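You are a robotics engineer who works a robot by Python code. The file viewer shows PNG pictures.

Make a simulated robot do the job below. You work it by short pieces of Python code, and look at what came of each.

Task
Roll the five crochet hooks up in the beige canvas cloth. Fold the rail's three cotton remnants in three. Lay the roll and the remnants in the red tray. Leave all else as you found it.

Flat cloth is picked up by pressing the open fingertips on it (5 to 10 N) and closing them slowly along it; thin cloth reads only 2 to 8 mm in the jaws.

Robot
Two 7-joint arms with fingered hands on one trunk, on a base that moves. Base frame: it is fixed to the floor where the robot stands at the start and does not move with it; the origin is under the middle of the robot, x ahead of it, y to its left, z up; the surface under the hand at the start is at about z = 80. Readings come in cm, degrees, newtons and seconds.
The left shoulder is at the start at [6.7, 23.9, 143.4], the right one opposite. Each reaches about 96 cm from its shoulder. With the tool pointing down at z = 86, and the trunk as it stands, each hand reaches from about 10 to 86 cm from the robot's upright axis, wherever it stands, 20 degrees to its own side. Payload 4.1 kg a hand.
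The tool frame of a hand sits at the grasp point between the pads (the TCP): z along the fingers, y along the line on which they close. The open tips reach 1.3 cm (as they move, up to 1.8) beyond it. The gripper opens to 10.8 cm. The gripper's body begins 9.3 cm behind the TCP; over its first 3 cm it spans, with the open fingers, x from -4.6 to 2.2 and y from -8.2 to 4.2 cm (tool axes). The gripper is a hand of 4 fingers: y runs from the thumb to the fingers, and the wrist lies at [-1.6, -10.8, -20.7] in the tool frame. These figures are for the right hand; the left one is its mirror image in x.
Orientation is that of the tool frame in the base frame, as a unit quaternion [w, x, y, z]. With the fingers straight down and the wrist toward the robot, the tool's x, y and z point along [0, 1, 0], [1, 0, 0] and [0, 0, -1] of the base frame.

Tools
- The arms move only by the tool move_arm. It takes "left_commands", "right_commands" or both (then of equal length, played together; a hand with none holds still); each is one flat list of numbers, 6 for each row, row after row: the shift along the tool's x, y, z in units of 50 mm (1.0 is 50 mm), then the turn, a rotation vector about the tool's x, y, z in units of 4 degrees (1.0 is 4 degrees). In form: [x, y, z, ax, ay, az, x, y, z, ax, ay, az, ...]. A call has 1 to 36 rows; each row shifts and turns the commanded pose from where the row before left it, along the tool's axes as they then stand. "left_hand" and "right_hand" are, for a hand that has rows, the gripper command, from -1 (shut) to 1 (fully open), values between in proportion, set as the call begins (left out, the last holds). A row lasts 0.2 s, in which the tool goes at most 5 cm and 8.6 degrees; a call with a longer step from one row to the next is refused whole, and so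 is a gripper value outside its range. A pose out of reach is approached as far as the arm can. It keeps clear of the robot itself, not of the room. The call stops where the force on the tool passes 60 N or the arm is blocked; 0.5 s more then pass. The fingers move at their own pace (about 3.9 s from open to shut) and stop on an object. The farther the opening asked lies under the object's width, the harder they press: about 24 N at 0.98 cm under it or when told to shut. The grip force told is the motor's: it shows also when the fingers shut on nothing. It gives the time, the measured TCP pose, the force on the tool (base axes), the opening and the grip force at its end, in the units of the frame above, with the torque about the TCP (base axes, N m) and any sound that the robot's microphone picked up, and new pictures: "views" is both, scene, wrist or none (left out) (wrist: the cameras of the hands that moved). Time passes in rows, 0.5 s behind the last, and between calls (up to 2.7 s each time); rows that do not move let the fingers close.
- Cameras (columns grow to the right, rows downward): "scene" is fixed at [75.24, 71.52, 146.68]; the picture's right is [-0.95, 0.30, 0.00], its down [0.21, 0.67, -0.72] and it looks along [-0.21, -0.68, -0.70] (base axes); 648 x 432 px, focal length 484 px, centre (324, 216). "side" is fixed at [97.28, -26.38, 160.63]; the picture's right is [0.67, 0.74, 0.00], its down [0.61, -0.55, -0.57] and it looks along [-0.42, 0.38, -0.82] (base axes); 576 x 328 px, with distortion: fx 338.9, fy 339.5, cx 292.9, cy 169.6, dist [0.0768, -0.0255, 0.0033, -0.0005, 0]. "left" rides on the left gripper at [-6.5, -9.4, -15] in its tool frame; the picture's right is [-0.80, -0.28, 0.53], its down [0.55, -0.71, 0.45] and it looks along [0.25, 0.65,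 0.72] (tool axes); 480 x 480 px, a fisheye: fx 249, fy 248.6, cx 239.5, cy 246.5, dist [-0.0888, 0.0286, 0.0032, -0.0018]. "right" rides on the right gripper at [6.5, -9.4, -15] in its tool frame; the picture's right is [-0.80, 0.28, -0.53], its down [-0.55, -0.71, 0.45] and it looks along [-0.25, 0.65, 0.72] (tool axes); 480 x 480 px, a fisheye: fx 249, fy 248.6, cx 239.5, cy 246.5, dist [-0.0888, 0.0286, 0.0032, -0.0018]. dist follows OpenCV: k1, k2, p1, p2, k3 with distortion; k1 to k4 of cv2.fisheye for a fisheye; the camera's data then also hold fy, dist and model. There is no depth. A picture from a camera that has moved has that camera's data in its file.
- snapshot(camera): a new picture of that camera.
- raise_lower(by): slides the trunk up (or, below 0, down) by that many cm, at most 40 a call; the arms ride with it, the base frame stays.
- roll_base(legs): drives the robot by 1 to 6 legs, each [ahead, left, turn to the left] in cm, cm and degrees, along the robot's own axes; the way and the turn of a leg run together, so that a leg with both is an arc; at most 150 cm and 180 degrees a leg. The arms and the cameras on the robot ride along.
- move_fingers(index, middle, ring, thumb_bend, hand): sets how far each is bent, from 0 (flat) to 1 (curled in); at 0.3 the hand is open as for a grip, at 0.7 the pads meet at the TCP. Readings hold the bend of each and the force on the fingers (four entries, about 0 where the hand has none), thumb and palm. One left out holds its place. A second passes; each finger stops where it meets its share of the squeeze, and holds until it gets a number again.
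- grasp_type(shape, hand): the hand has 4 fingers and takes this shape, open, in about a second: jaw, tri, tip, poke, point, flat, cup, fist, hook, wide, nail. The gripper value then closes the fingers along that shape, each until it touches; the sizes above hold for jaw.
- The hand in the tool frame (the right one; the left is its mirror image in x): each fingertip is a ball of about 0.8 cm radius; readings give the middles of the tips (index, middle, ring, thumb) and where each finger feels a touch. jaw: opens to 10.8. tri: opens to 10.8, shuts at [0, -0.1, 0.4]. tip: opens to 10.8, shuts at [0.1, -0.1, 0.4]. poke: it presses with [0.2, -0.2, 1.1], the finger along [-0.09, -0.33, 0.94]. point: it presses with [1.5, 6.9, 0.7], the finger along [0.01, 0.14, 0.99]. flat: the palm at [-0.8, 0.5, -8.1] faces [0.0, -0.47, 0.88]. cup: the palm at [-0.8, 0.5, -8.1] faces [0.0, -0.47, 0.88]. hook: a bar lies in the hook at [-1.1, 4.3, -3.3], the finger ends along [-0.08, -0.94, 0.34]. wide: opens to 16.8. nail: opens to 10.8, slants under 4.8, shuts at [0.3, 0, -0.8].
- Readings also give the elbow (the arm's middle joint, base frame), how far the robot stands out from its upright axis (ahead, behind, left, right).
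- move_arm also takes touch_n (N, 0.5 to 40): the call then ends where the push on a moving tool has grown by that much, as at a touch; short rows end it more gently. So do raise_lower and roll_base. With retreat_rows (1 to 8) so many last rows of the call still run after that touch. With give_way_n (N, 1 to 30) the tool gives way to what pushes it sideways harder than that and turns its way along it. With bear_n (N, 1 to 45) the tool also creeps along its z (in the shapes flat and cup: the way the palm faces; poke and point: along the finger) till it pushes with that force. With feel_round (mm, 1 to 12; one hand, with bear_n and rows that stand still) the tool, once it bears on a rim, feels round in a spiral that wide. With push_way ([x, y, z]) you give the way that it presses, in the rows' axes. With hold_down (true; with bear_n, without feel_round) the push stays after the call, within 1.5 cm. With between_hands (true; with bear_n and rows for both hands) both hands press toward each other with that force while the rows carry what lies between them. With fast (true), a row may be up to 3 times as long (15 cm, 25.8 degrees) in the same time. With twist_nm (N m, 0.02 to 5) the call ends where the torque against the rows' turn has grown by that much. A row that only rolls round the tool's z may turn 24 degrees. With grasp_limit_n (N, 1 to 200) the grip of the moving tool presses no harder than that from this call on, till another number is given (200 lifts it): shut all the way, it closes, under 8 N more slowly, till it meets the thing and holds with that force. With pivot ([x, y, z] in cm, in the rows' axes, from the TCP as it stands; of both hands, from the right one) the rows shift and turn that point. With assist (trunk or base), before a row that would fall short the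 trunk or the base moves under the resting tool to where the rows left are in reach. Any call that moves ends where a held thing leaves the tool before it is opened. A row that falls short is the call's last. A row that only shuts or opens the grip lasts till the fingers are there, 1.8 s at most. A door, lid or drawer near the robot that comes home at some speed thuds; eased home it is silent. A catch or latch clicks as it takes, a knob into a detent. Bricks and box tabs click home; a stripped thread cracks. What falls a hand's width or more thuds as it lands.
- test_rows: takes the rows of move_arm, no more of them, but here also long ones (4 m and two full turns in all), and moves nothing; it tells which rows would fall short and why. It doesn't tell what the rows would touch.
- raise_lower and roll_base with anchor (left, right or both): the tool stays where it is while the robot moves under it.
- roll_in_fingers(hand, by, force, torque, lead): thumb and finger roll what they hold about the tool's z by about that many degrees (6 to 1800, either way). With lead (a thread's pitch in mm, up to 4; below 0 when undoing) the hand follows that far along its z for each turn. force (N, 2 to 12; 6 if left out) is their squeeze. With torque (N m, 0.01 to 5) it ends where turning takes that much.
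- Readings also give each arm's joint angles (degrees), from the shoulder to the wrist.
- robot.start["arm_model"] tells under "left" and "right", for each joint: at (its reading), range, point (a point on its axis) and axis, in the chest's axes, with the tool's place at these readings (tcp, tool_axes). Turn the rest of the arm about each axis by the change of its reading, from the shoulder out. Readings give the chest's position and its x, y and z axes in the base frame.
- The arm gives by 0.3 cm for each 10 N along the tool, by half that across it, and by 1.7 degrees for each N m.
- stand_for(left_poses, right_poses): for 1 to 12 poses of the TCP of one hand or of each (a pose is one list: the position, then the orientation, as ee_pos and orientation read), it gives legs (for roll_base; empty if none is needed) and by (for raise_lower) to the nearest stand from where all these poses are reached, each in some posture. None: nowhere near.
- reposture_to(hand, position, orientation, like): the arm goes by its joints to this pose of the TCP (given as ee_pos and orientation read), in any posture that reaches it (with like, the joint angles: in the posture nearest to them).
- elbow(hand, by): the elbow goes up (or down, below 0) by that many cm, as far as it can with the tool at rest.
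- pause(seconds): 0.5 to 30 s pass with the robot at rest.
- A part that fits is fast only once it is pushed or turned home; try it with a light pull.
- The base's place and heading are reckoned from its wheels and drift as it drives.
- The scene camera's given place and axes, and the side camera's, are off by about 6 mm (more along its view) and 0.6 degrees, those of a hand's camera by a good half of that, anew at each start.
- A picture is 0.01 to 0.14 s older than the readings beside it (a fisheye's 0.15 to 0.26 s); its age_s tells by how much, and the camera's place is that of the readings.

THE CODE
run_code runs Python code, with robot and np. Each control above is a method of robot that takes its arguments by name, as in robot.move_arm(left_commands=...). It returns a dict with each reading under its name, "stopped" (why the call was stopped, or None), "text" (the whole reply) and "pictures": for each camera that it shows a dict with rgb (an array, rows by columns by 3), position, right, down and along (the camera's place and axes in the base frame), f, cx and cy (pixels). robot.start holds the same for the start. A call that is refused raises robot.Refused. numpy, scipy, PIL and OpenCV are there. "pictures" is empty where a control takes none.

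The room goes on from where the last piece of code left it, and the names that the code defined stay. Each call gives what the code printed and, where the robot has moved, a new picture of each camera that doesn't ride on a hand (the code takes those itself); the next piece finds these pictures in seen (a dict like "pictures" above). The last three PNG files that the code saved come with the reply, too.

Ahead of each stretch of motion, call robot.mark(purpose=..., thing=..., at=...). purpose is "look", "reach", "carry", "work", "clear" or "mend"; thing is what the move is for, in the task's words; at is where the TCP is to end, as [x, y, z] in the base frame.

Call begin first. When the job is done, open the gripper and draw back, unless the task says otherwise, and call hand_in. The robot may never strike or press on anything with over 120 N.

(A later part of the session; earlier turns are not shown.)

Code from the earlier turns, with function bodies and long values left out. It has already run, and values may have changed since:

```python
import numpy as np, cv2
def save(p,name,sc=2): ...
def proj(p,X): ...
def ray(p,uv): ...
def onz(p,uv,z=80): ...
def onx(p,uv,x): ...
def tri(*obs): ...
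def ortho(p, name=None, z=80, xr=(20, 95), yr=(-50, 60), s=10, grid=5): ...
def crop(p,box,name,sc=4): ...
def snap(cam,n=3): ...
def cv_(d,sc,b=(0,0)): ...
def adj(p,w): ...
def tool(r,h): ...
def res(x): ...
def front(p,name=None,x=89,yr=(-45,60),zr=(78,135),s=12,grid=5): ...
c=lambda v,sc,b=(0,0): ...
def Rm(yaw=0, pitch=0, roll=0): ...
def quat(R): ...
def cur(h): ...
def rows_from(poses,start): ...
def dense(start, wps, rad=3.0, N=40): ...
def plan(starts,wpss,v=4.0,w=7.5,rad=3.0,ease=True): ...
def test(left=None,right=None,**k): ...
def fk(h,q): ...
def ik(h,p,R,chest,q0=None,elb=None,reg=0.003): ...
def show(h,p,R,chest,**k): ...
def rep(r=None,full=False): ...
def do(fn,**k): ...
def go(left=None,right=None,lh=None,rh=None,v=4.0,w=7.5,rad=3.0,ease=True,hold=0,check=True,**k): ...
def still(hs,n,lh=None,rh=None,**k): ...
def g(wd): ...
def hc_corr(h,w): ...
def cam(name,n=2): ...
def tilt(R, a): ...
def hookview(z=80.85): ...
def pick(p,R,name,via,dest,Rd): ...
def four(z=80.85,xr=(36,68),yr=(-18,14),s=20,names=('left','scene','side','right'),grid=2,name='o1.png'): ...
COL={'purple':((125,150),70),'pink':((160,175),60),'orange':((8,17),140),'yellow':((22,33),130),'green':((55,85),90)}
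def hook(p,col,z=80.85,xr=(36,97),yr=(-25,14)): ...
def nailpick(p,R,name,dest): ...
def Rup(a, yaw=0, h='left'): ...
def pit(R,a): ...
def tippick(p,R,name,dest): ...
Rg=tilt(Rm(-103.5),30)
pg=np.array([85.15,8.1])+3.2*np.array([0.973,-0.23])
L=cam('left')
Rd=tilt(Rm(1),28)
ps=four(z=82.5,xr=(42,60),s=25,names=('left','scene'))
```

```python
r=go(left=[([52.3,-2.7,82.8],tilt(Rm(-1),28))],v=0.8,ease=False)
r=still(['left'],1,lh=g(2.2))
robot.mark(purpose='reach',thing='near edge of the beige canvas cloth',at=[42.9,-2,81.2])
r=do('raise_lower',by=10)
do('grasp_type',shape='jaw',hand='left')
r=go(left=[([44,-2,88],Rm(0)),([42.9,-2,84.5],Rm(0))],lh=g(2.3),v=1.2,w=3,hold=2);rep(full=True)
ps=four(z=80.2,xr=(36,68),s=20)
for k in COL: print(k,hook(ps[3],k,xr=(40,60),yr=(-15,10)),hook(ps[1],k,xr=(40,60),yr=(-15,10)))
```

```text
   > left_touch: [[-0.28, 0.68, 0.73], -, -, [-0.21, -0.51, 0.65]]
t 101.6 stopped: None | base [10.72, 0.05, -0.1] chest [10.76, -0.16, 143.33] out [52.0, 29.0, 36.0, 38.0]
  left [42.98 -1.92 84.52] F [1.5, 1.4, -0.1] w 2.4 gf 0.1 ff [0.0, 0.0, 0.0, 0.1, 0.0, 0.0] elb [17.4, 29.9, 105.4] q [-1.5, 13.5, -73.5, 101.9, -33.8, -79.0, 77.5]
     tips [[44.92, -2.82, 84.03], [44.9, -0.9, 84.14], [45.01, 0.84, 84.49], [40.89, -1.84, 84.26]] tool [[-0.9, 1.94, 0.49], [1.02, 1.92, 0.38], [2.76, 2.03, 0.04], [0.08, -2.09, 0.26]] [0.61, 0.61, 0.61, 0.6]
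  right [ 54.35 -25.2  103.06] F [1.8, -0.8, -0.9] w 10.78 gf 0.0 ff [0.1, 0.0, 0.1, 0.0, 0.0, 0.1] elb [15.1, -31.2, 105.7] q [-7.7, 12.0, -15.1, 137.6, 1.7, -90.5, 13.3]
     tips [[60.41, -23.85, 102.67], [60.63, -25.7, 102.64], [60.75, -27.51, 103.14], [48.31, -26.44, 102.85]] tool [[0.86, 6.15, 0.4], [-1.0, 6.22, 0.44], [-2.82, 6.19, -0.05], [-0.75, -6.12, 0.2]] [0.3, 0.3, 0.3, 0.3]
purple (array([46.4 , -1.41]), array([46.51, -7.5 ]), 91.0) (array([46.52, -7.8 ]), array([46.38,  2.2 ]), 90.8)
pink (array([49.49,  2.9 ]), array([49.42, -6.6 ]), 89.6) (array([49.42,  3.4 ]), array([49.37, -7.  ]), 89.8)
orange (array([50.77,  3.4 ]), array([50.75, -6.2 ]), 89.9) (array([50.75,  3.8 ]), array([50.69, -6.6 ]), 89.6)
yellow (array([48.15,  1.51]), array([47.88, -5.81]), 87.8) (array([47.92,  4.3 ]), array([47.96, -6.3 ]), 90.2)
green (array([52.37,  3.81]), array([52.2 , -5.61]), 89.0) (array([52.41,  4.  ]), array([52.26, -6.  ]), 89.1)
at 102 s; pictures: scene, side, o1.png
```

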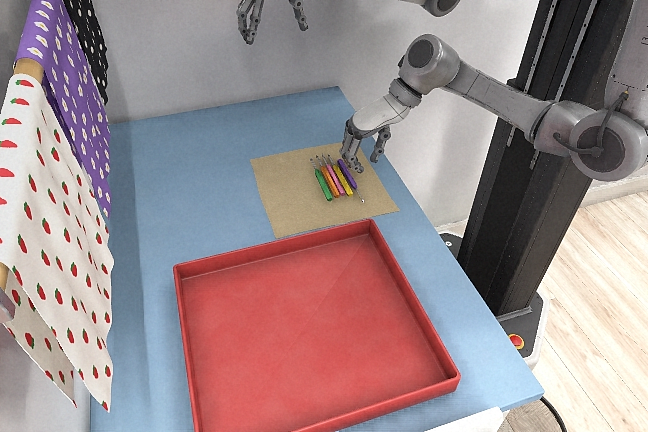

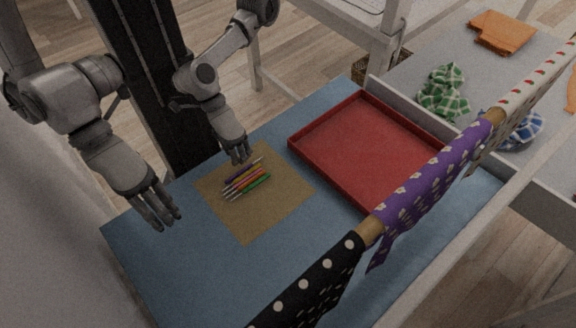

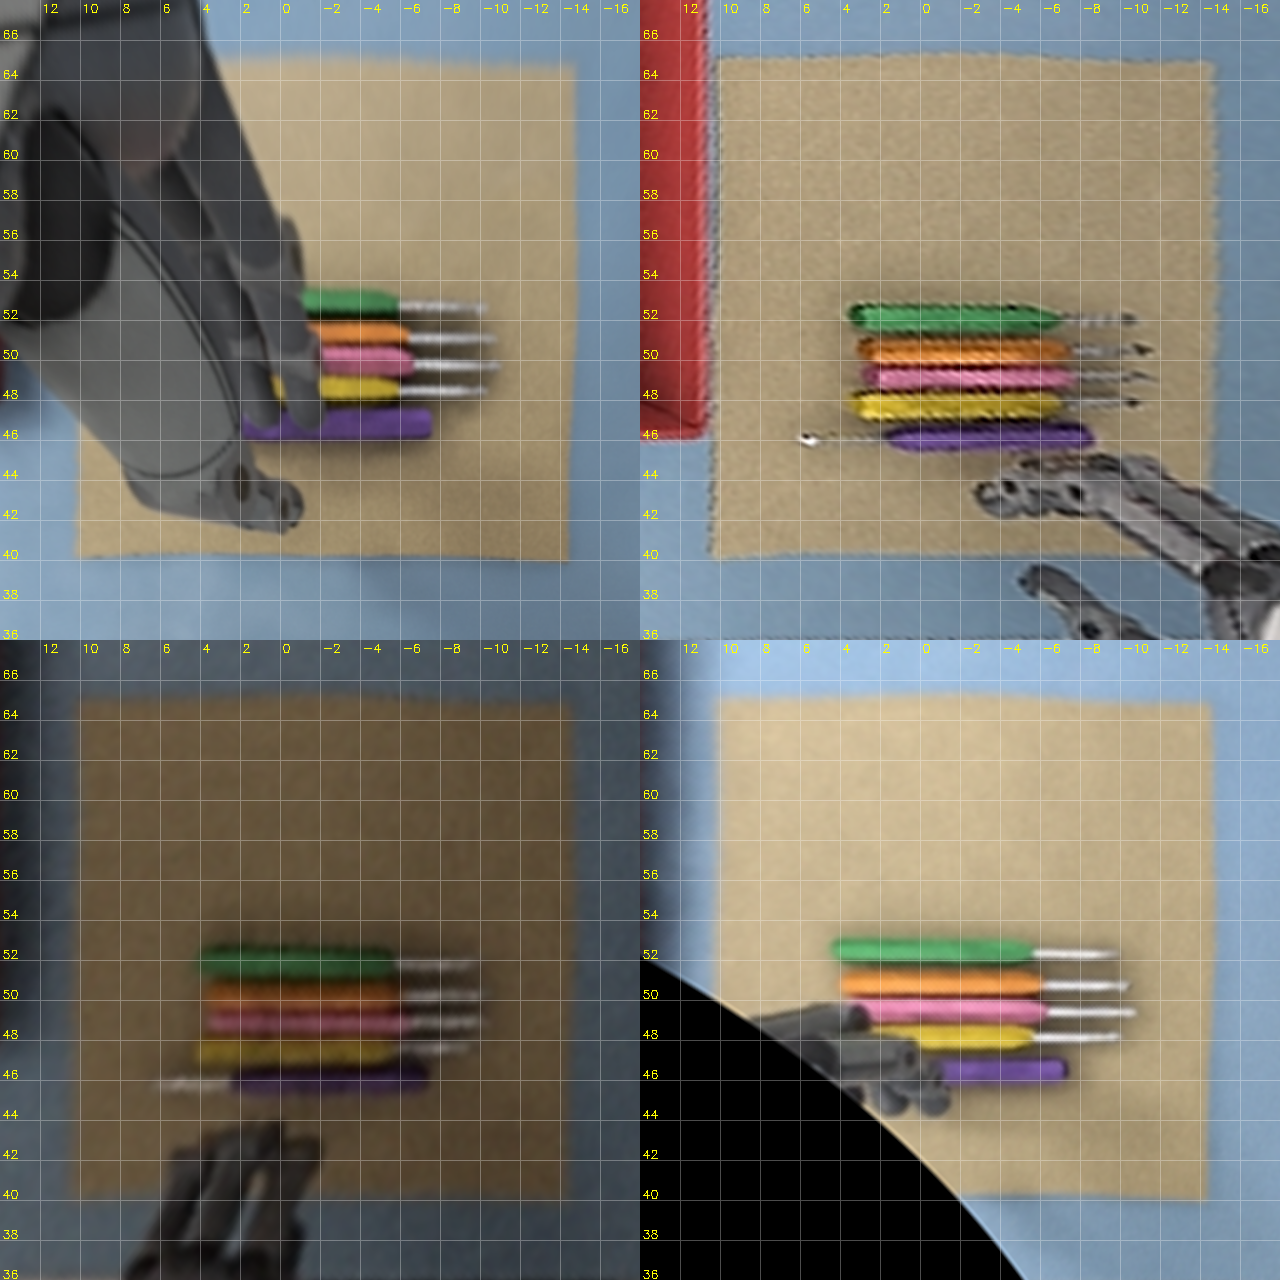

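```python
r=go(left=[([42.85,-2,81.5],Rm(0))],v=1.2)
r=still(['left'],5,bear_n=6);rep(full=True)
r=still(['left'],1,lh=-1,grasp_limit_n=15,bear_n=6);rep(full=True)
def views(box=(230,110,430,250),hands=('left','right')):
    Sx=cam('scene',3);crop(Sx,box,'c1.png',5)
    ps=[cam(h,2) for h in hands]
    save(np.hstack([p['rgb'] for p in ps]),'l.png',2);return Sx,ps
Sx,ps=views()
```

```text
t 104.3 stopped: None | base [10.72, 0.05, -0.1] chest [10.7, -0.15, 143.31] out [52.0, 29.0, 36.0, 38.0]
  left [42.83 -2.06 81.4 ] F [1.9, 1.3, 5.7] w 2.18 gf 0.1 ff [0.0, 0.0, 0.0, 0.1, 0.1, 0.0] elb [17.7, 29.7, 105.4] q [-1.1, 13.3, -74.1, 96.2, -34.4, -74.8, 81.3]
     tips [[44.71, -2.95, 80.98], [44.75, -1.04, 81.02], [44.86, 0.7, 81.37], [40.95, -1.94, 81.14]] tool [[-0.89, 1.88, 0.42], [1.02, 1.92, 0.38], [2.76, 2.03, 0.04], [0.12, -1.88, 0.26]] [0.61, 0.62, 0.61, 0.62]
  right [ 54.34 -25.22 103.09] F [1.8, -1.0, -1.2] w 10.78 gf 0.0 ff [0.0, 0.0, 0.0, 0.0, 0.1, 0.0] elb [15.1, -31.2, 105.7] q [-7.6, 12.0, -15.1, 137.6, 1.7, -90.5, 13.3]
     tips [[60.4, -23.87, 102.72], [60.62, -25.72, 102.69], [60.74, -27.53, 103.19], [48.3, -26.46, 102.86]] tool [[0.86, 6.15, 0.4], [-1.0, 6.22, 0.44], [-2.82, 6.19, -0.05], [-0.75, -6.12, 0.2]] [0.3, 0.3, 0.3, 0.3]
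t 106.4 stopped: None | base [10.72, 0.05, -0.1] chest [10.72, -0.14, 143.31] out [52.0, 29.0, 36.0, 38.0]
  left [42.81 -2.06 81.46] F [2.0, 1.0, 4.5] w 0.0 gf 14.8 ff [0.1, 0.0, 0.0, 0.0, 0.0, 0.0] elb [17.6, 29.7, 105.4] q [-1.2, 13.3, -74.1, 96.3, -34.4, -74.9, 81.2]
     tips [[43.36, -2.95, 80.96], [42.96, -0.92, 81.03], [42.81, 0.73, 81.42], [42.07, -2.13, 81.04]] tool [[-0.89, 0.55, 0.5], [1.14, 0.15, 0.43], [2.79, 0.0, 0.04], [-0.07, -0.74, 0.42]] [0.67, 0.71, 0.72, 0.7]
  right [ 54.35 -25.21 103.1 ] F [1.5, -0.7, -0.2] w 10.78 gf 0.1 ff [0.0, 0.0, 0.0, 0.1, 0.0, 0.0] elb [15.2, -31.2, 105.7] q [-7.6, 12.0, -15.1, 137.6, 1.7, -90.6, 13.3]
     tips [[60.41, -23.86, 102.73], [60.63, -25.71, 102.7], [60.75, -27.52, 103.2], [48.31, -26.45, 102.87]] tool [[0.86, 6.15, 0.4], [-1.0, 6.22, 0.44], [-2.82, 6.19, -0.05], [-0.75, -6.12, 0.2]] [0.3, 0.3, 0.3, 0.3]
at 107 s; pictures: scene, side, c1.png, l.png
```

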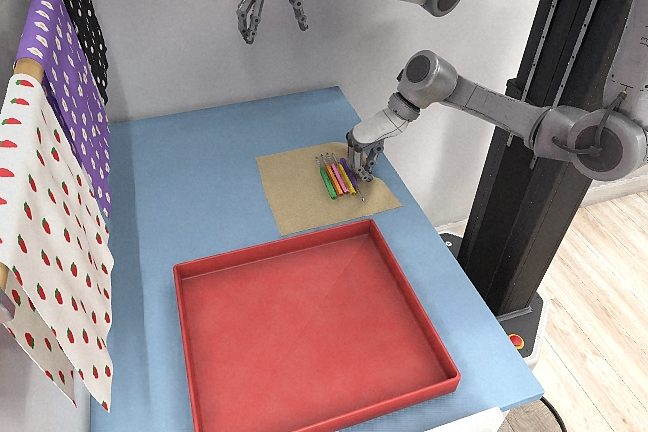

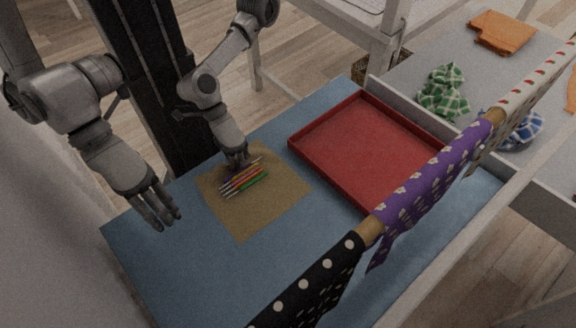

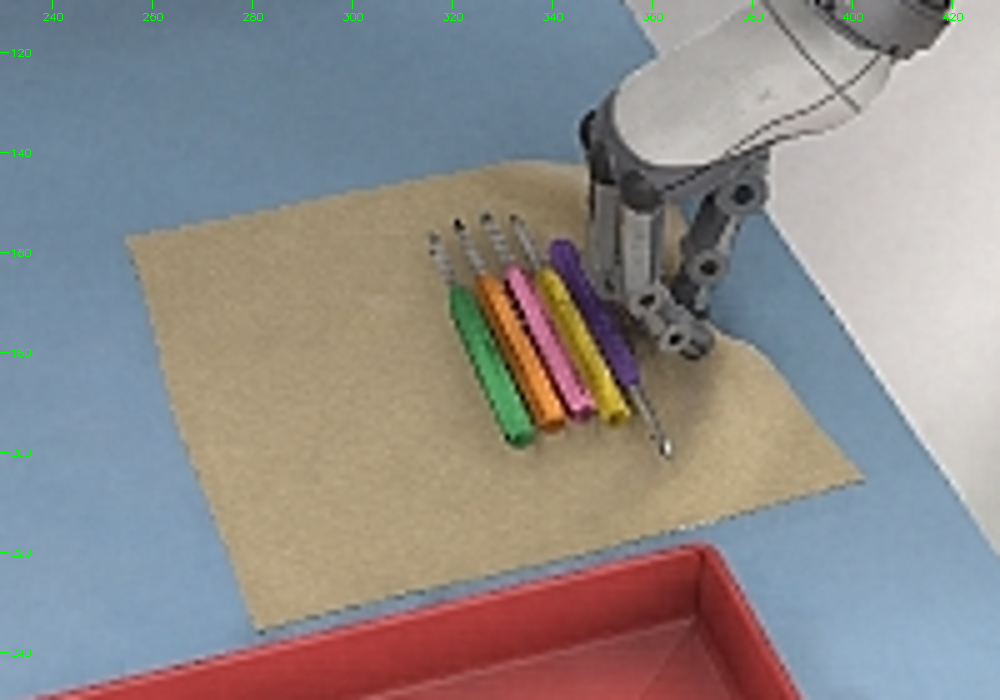

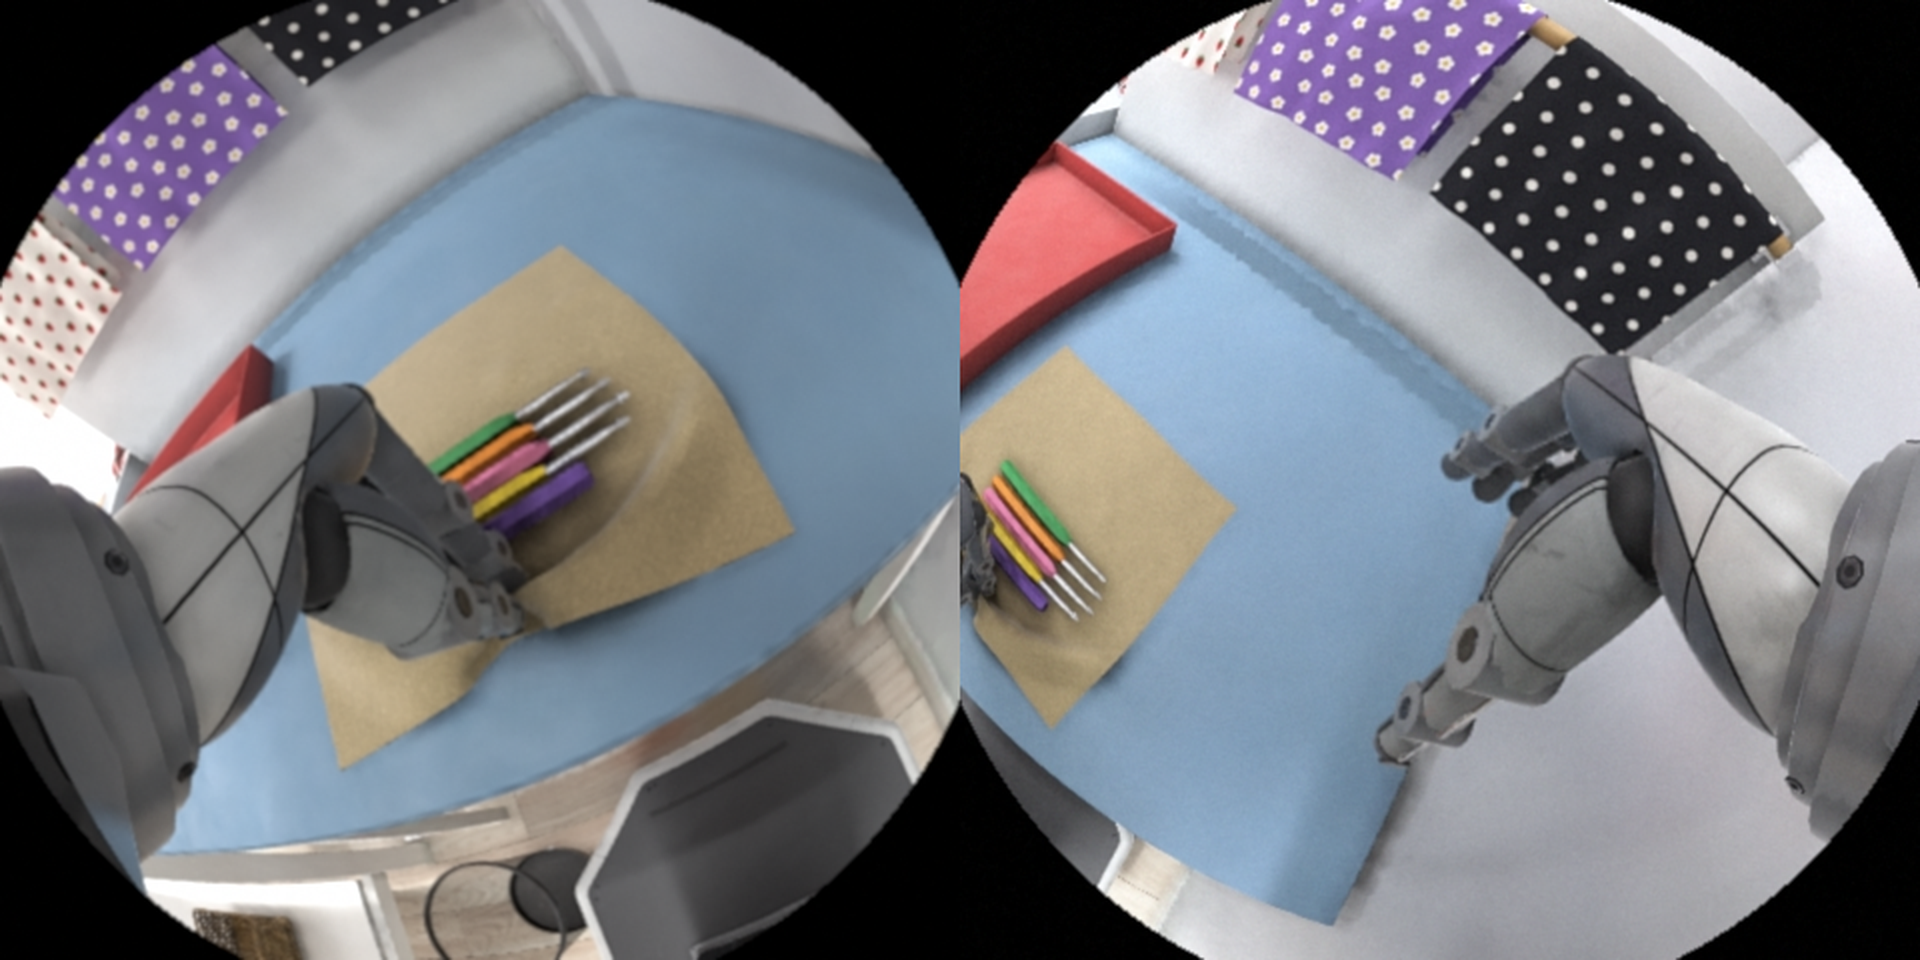

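```python
robot.mark(purpose='work',thing='beige canvas cloth (first turn over the hooks)',at=[51.5,-2,83.5])
r=go(left=[([43.3,-2,83.3],Rm(0)),([45.2,-2,84.6],Rm(0,-8))],v=0.9,rad=1);rep()
Sx,ps=views()
```

```text
t 109.2 stopped: None | base [10.72, 0.05, -0.1] chest [10.77, -0.15, 143.31] out [52.0, 29.0, 35.0, 38.0]
  left [45.18 -1.95 84.46] F [1.3, 0.9, -0.4] w 0.0 gf 14.9 ff [0.0, 0.1, 0.0, 0.1, 0.0, 0.1] elb [20.0, 28.6, 105.3] q [1.7, 11.5, -68.4, 102.5, -21.6, -82.4, 71.3]
  right [ 54.35 -25.22 103.1 ] F [1.5, -0.6, -0.3] w 10.78 gf 0.0 ff [0.1, 0.0, 0.0, 0.0, 0.0, 0.0] elb [15.1, -31.21, 105.7] q [-7.7, 12.0, -15.1, 137.7, 1.7, -90.6, 13.3]
at 110 s; pictures: scene, side, c1.png, l.png
```

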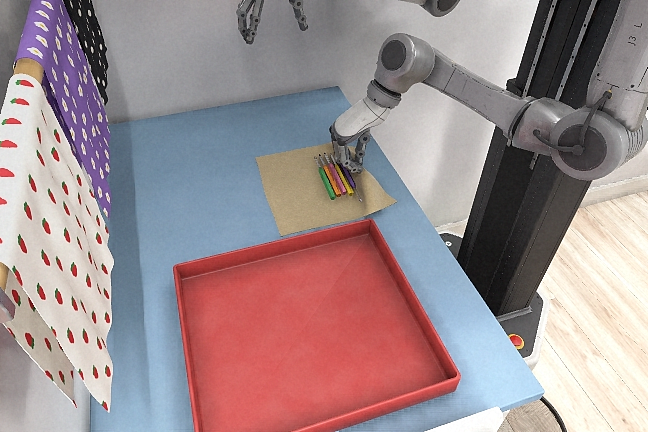

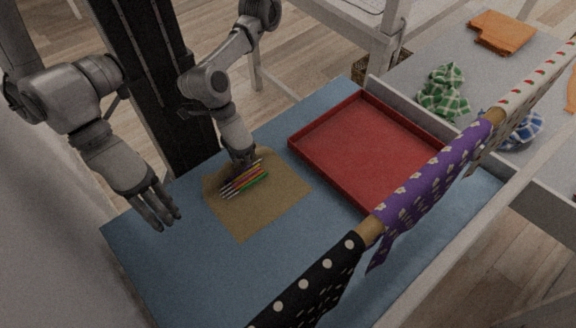

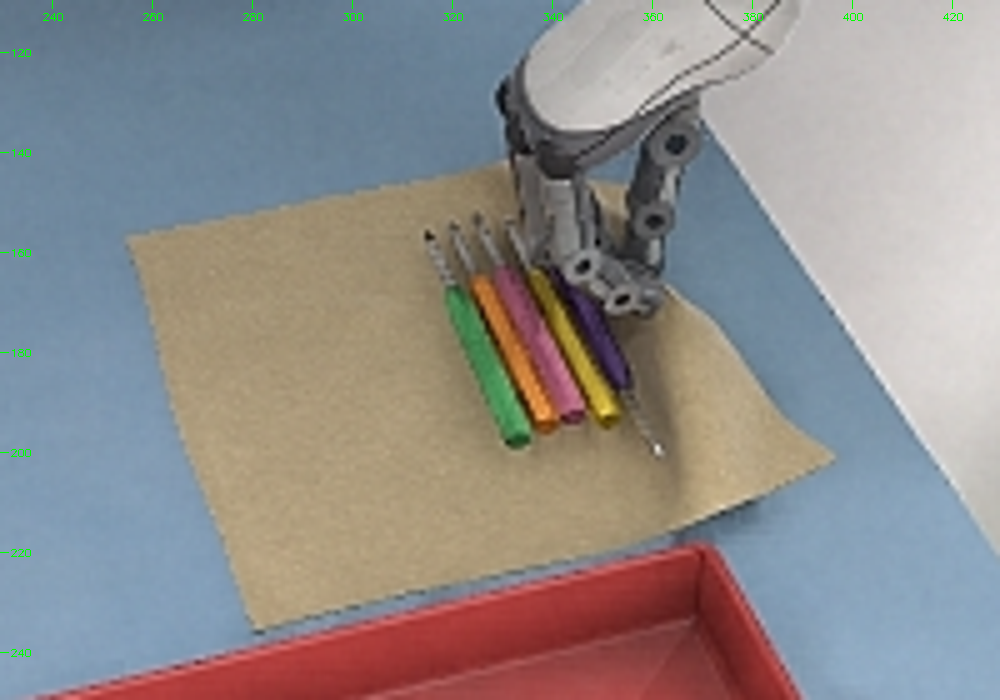

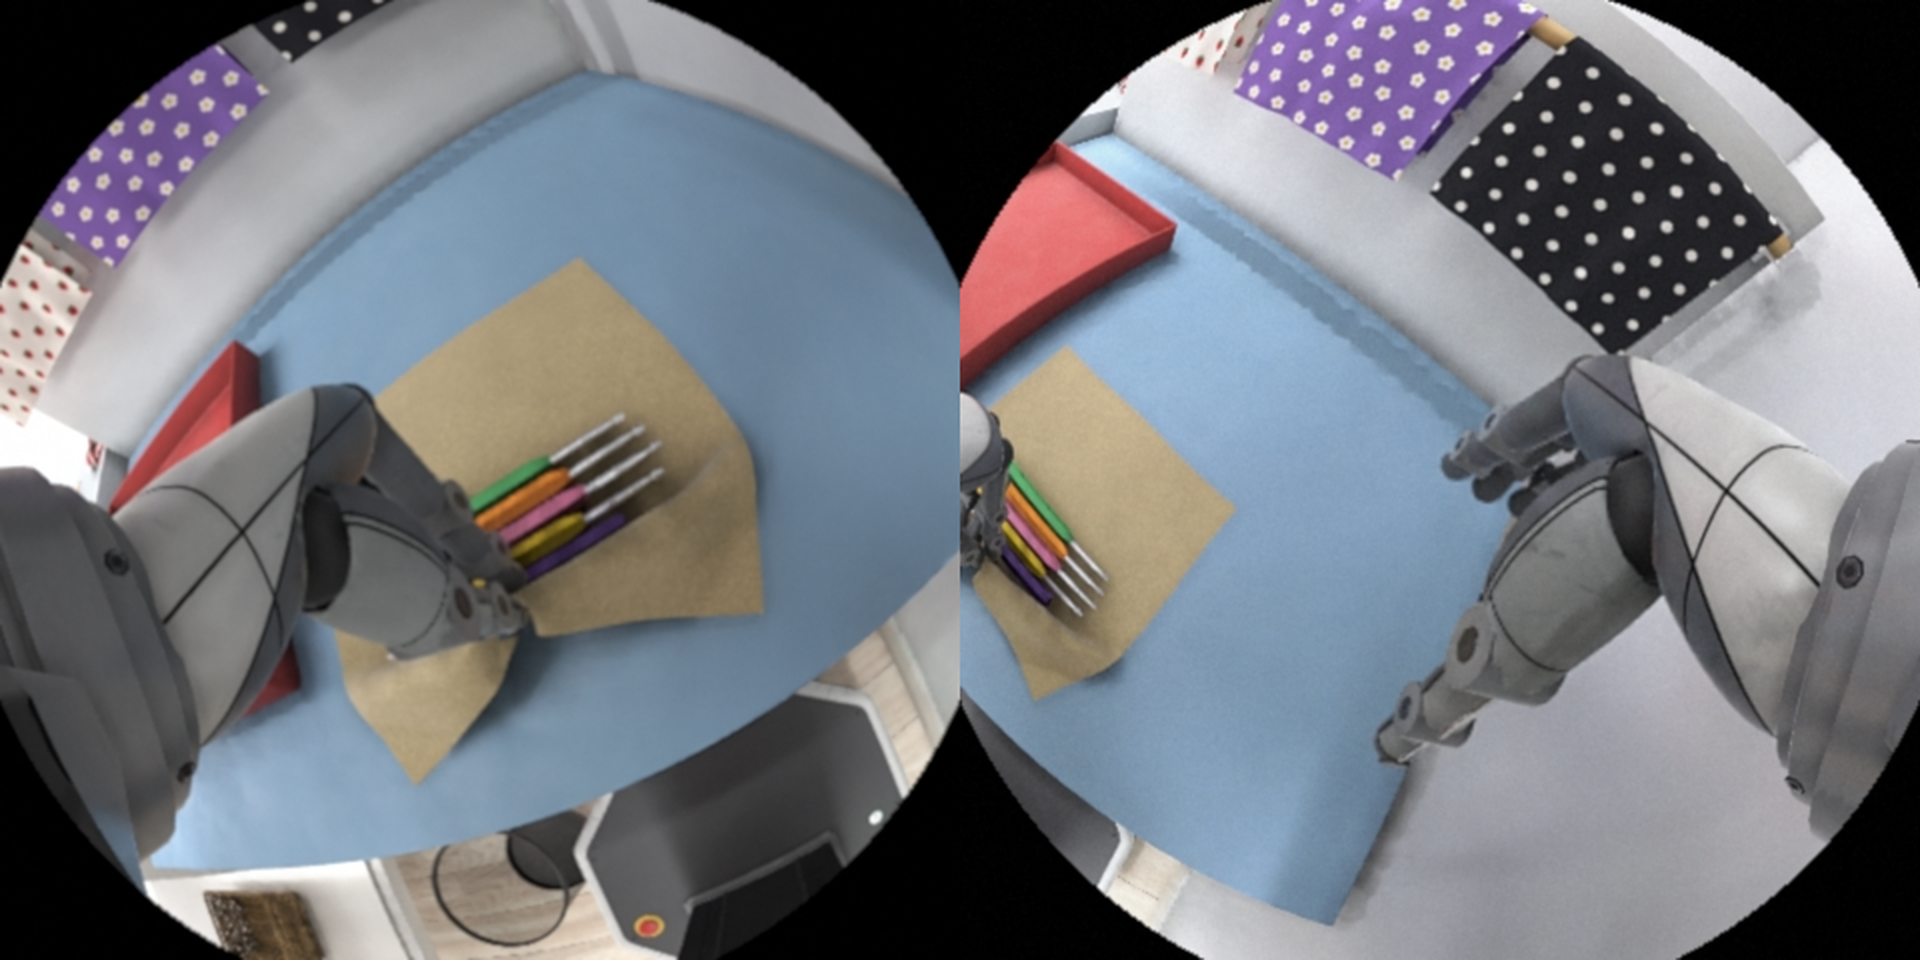

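```python
r=go(left=[([48,-2,85.0],Rm(0,-22)),([51,-2,84.4],Rm(0,-40))],v=0.9,w=5,rad=1);rep()
Sx,ps=views()
Dx=cam('side',4);Dx['rgb']=np.clip(Dx['rgb']*1.6,0,255).astype(np.uint8);crop(Dx,(170,120,330,260),'c2.png',6)
```

```text
t 115.7 stopped: None | base [10.72, 0.05, -0.1] chest [10.88, -0.18, 143.29] out [52.0, 29.0, 33.0, 38.0]
  left [51.07 -2.09 84.28] F [2.6, 2.3, -0.7] w 0.0 gf 14.8 ff [0.1, 0.0, 0.1, 0.1, 0.0, 0.0] elb [34.59, 26.0, 108.7] q [23.0, 9.0, -58.7, 90.0, 26.5, -94.5, 64.5]
  right [ 54.37 -25.24 103.09] F [1.3, -1.5, -0.4] w 10.78 gf 0.0 ff [0.0, 0.0, 0.1, 0.0, 0.1, 0.0] elb [15.1, -31.21, 105.7] q [-7.8, 12.0, -15.1, 137.8, 1.7, -90.6, 13.3]
at 117 s; pictures: scene, side, c1.png, l.png, c2.png
```

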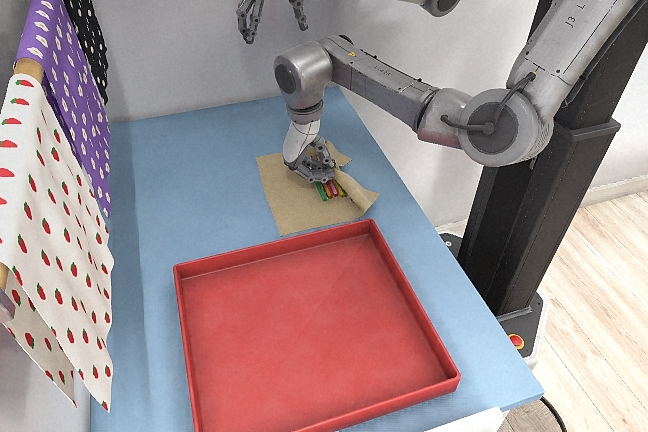

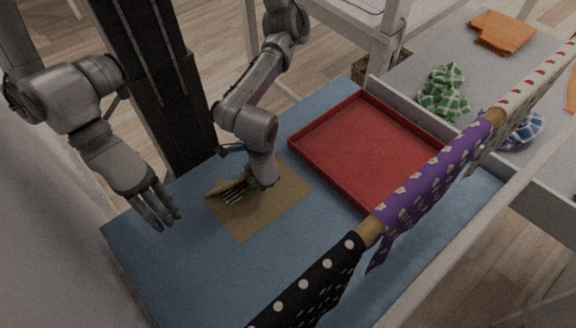

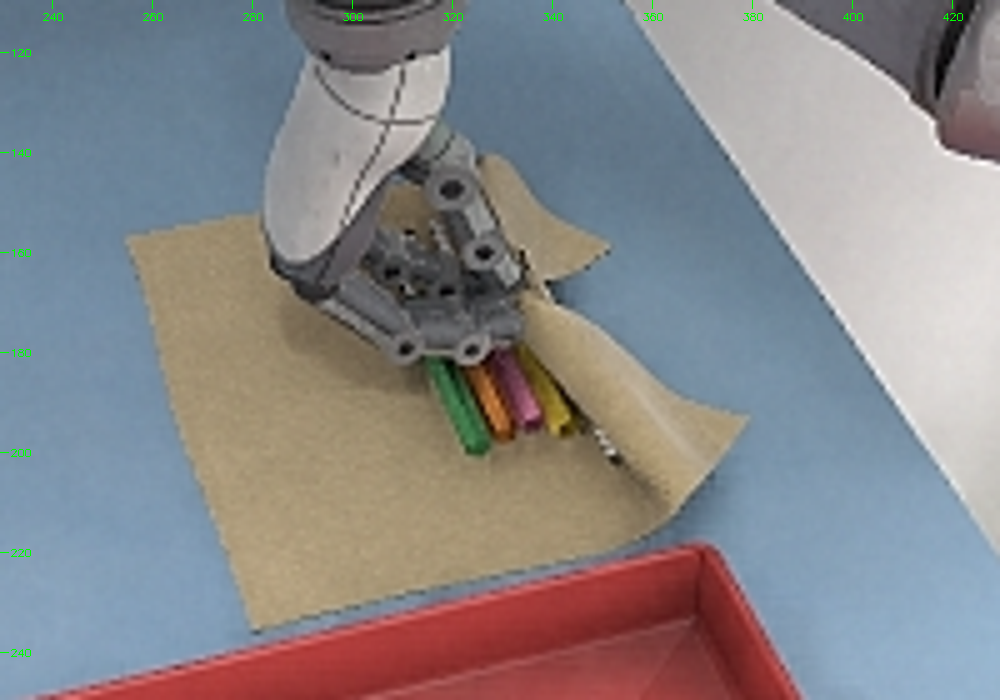

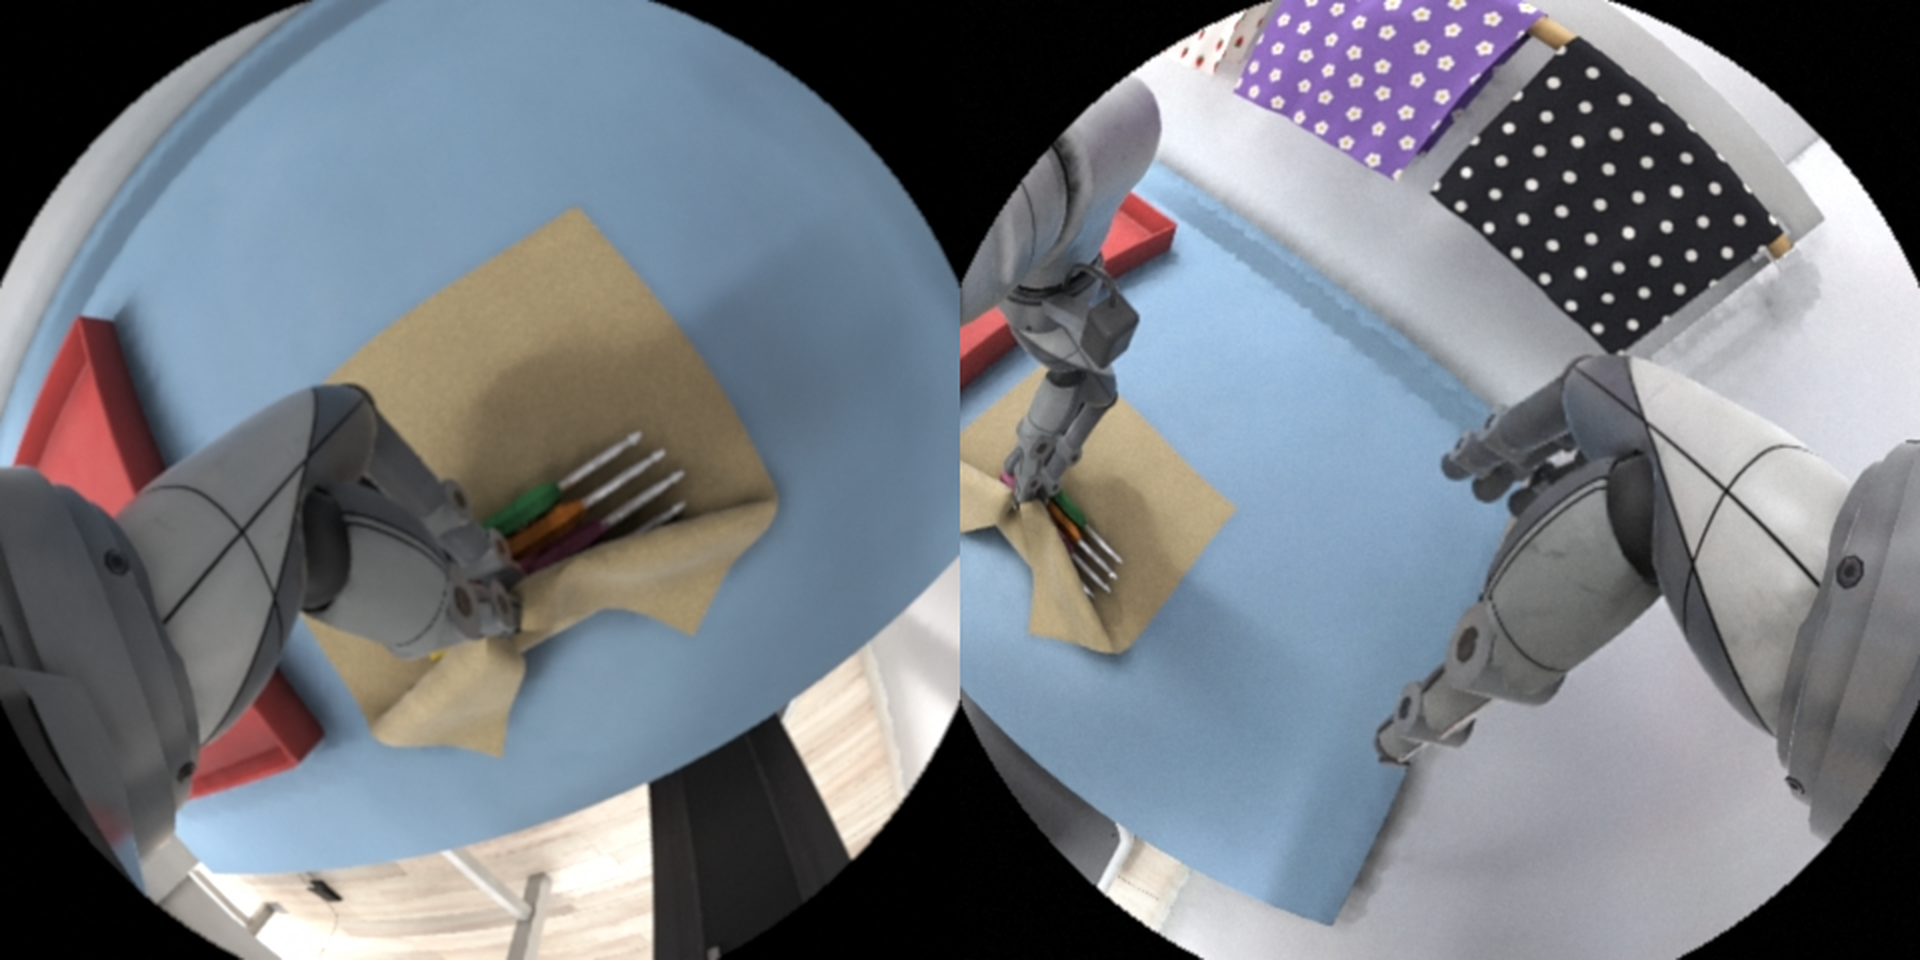

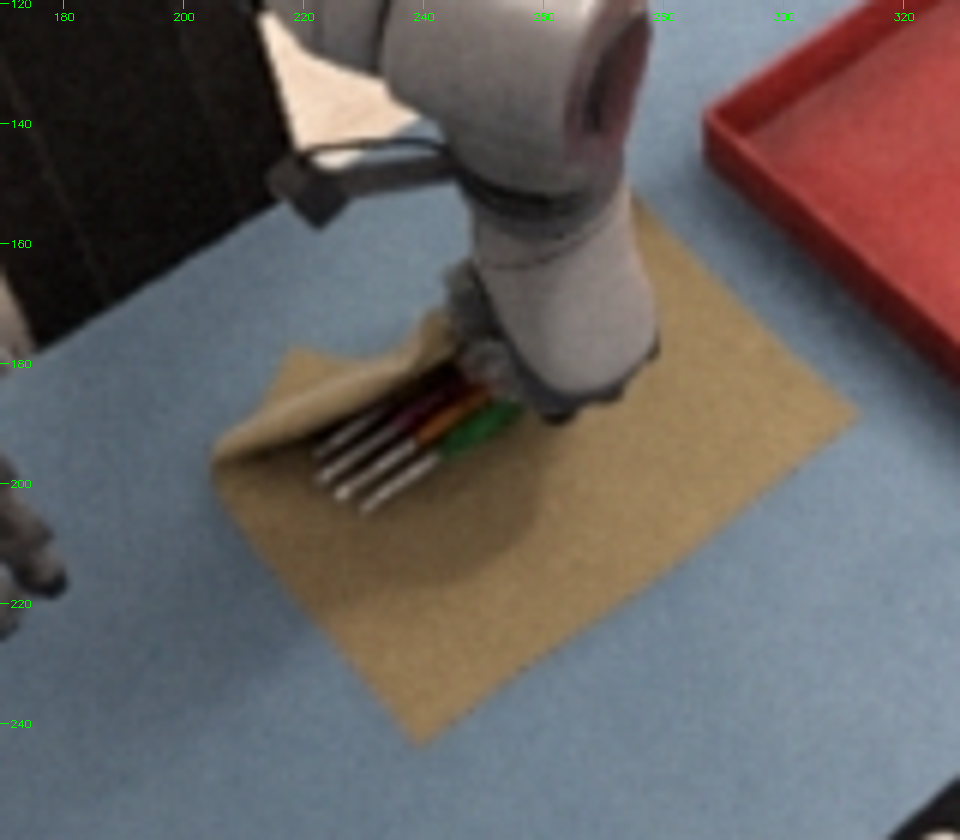

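```python
Lx,Rx=ps
print('right ear corner',tri((Sx,c((608,250),5,(230,110))),(Lx,c((697,633),2)),(Rx,c((71,632),2))))
print('left ear corner',tri((Sx,c((749,418),5,(230,110))),(Lx,c((503,757),2))))
print('right edge mid',tri((Lx,c((612,610),2)),(Rx,c((71,567),2))))
print('right edge near pinch',tri((Lx,c((522,650),2)),(Rx,c((37,524),2))))
print('right fold end',tri((Lx,c((777,503),2)),(Rx,c((158,655),2))))
for nm,a,b in(('green',(641,434),(163,562)),('orange',(664,452),(159,577)),('pink',(683,473),(151,591))):
    print(nm,'tip',tri((Lx,c(a,2)),(Rx,c(b,2))))
for nm,a in(('green',(478,447)),('orange',(505,434)),('pink',(532,424)),('yellow',(563,430)),('purple tip',(615,460))):
    print(nm,onz(Sx,c(a,5,(230,110)),80.85).round(1))
ortho(Sx,'o1.png',z=80.2,xr=(36,68),yr=(-18,14),s=25,grid=2)
robot.mark(purpose='reach',thing='flap of the beige canvas cloth',at=[35,-8,83])
r=do('grasp_type',shape='flat',hand='right');rep(full=True)
save(cam('right'),'r.png')
```

```text
right ear corner (array([43.49, -7.82, 80.1 ]), [0.11, 0.2, 0.12])
left ear corner (array([42.  ,  4.5 , 80.09]), [0.07, 0.07])
right edge mid (array([47.29, -5.24, 81.76]), [0.12, 0.12])
right edge near pinch (array([47.57, -0.41, 81.2 ]), [0.28, 0.28])
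right fold end (array([ 46.97, -14.36,  81.17]), [0.13, 0.13])
green tip (array([ 52.98, -10.53,  81.08]), [0.03, 0.03])
orange tip (array([ 51.82, -10.98,  81.04]), [0.08, 0.08])
pink tip (array([ 50.56, -11.17,  81.02]), [0.03, 0.03])
green [53.2  3.5 80.8]
orange [52.   3.1 80.8]
pink [50.8  2.9 80.8]
yellow [49.7  3.6 80.8]
purple tip [48.3  5.9 80.8]
t 118.5 stopped: None | base [10.72, 0.05, -0.1] chest [10.89, -0.17, 143.29] out [56.0, 29.0, 33.0, 38.0]
  left [51.08 -2.08 84.27] F [2.6, 2.6, -1.1] w 0.0 gf 15.3 ff [0.0, 0.1, 0.0, 0.1, 0.0, 0.0] elb [34.59, 26.0, 108.7] q [23.0, 9.0, -58.7, 90.1, 26.5, -94.5, 64.5]
     tips [[51.26, -2.91, 83.48], [50.92, -0.94, 83.85], [51.07, 0.71, 84.26], [50.31, -2.17, 84.44]] tool [[-0.83, 0.64, 0.48], [1.14, 0.15, 0.43], [2.79, 0.0, 0.04], [-0.09, -0.7, 0.37]] [0.67, 0.71, 0.72, 0.7]
  right [ 54.37 -25.23 103.09] F [1.4, -1.5, -0.6] w 0.0 gf 0.1 ff [0.0, 0.0, 0.1, 0.1, 0.0, 0.1] elb [15.1, -31.21, 105.7] q [-7.8, 12.0, -15.1, 137.8, 1.7, -90.6, 13.3]
     tips [[64.31, -23.18, 105.35], [65.42, -25.44, 104.74], [64.68, -27.83, 105.24], [59.31, -23.37, 105.81]] tool [[1.23, 10.08, -2.21], [-1.11, 11.01, -1.58], [-3.43, 10.08, -2.08], [1.44, 5.09, -2.7]] [0.01, 0.03, 0.04, 0.3]
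at 119 s; pictures: scene, side, o1.png, r.png
```

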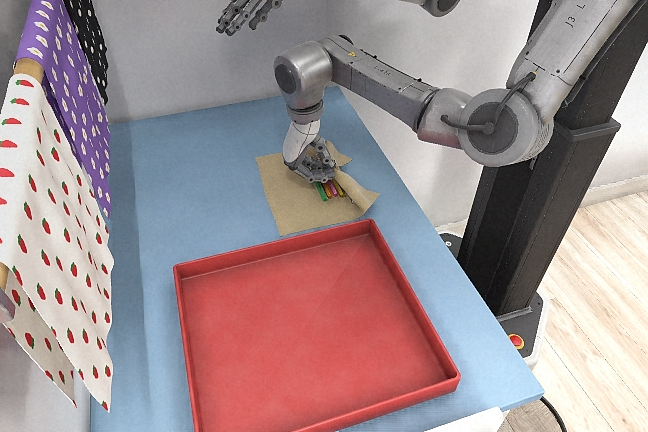

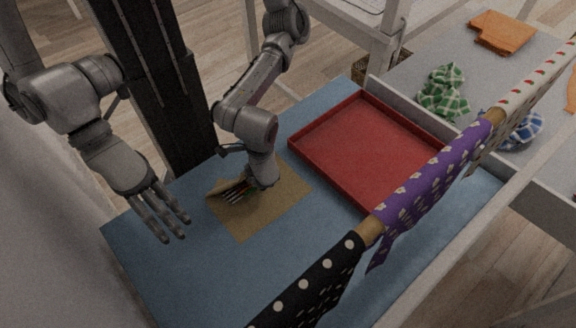

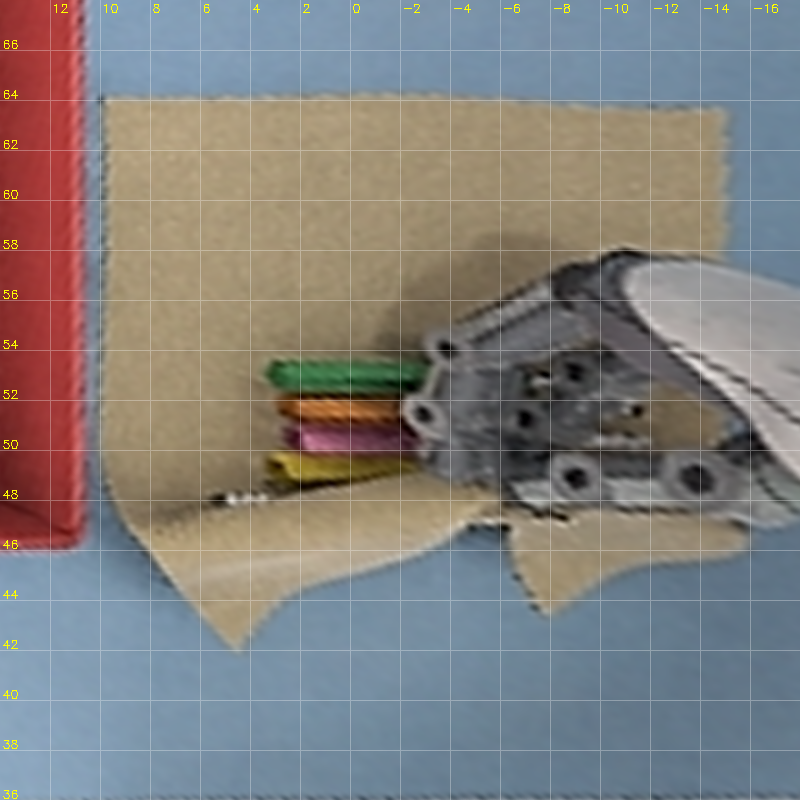

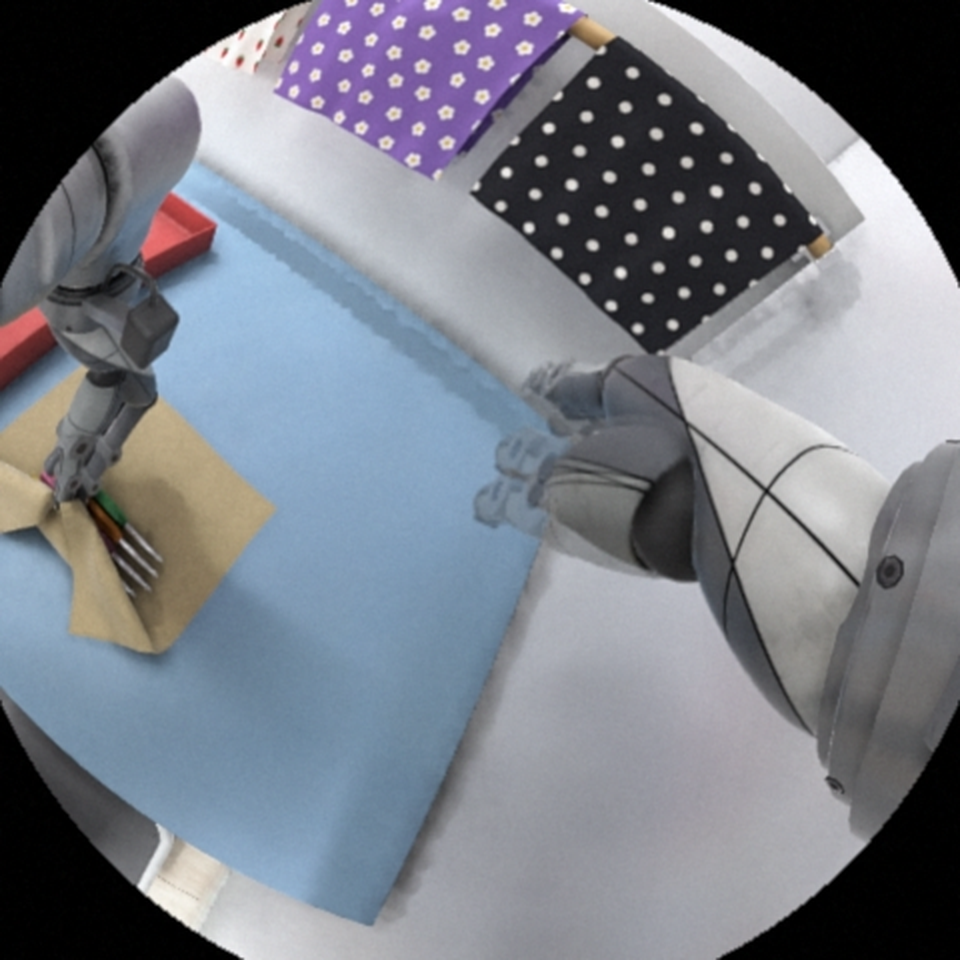

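```python
robot.mark(purpose='mend',thing='near edge of the beige canvas cloth',at=[41.6,-2,81.5])
do('grasp_type',shape='jaw',hand='right')
r=go(left=[([47,-2,85.2],Rm(0,-18)),([42.6,-2,83.2],Rm(0)),([41.3,-2,81.55],Rm(0))],
     right=[([50,-22,98],Rm(3)),([45,-18,92],Rm(0)),([43,-16,89],Rm(0))],rh=g(2.4),v=1.6,w=5,rad=1.5)
r=still(['left'],1,lh=g(2.4));rep()
robot.mark(purpose='reach',thing='near corners of the beige canvas cloth',at=[42,7.3,81.3])
r=go(left=[([41.5,-1.5,84],Rm(0)),([42,7.0,84.5],Rm(0))],right=[([42.5,-14.5,87],Rm(0)),([42,-11.8,84.5],Rm(0))],v=2.5,rad=1.5);rep(full=True)
ps=four(z=80.2,xr=(34,68),s=20)
```

```text
t 124.4 stopped: None | base [10.72, 0.05, -0.1] chest [10.67, -0.11, 143.34] out [39.0, 29.0, 38.0, 36.0]
  left [41.3  -2.05 81.63] F [1.4, 1.7, 0.8] w 2.46 gf 0.1 ff [0.1, 0.0, 0.1, 0.0, 0.0, 0.0] elb [22.3, 32.0, 106.1] q [6.2, 17.1, -84.4, 98.6, -29.7, -80.7, 91.3]
  right [ 42.93 -15.91  89.02] F [2.0, -0.7, 1.2] w 2.35 gf 0.1 ff [0.0, 0.0, 0.0, 0.0, 0.0, 0.1] elb [0.8, -29.3, 109.0] q [-28.1, 12.5, -38.1, 122.7, -26.1, -61.8, 35.3]
t 126.6 stopped: None | base [10.72, 0.05, -0.1] chest [10.67, -0.02, 143.35] out [38.0, 29.0, 47.0, 37.0]
  left [41.92  7.02 84.5 ] F [0.9, 2.4, -1.9] w 2.49 gf 0.1 ff [0.1, 0.1, 0.1, 0.1, 0.1, 0.0] elb [21.8, 40.6, 109.0] q [5.4, 30.6, -82.3, 111.7, -28.3, -79.9, 89.8]
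     tips [[43.98, 6.21, 84.09], [43.96, 8.05, 84.14], [43.94, 9.9, 84.51], [39.8, 7.07, 84.25]] tool [[-0.81, 2.06, 0.41], [1.03, 2.04, 0.36], [2.88, 2.02, -0.01], [0.05, -2.12, 0.25]] [0.61, 0.61, 0.62, 0.6]
  right [ 42.09 -11.85  84.48] F [0.1, -0.2, 0.8] w 2.35 gf 0.0 ff [0.1, 0.1, 0.1, 0.0, 0.0, 0.0] elb [2.0, -29.7, 108.5] q [-25.8, 13.2, -44.5, 112.3, -33.6, -57.0, 47.5]
     tips [[44.05, -10.96, 83.96], [44.02, -12.91, 84.15], [44.11, -14.52, 84.41], [40.1, -11.96, 84.16]] tool [[0.89, 1.96, 0.53], [-1.06, 1.93, 0.34], [-2.67, 2.02, 0.08], [-0.11, -1.99, 0.31]] [0.61, 0.62, 0.61, 0.61]
at 127 s; pictures: scene, side, o1.png
```

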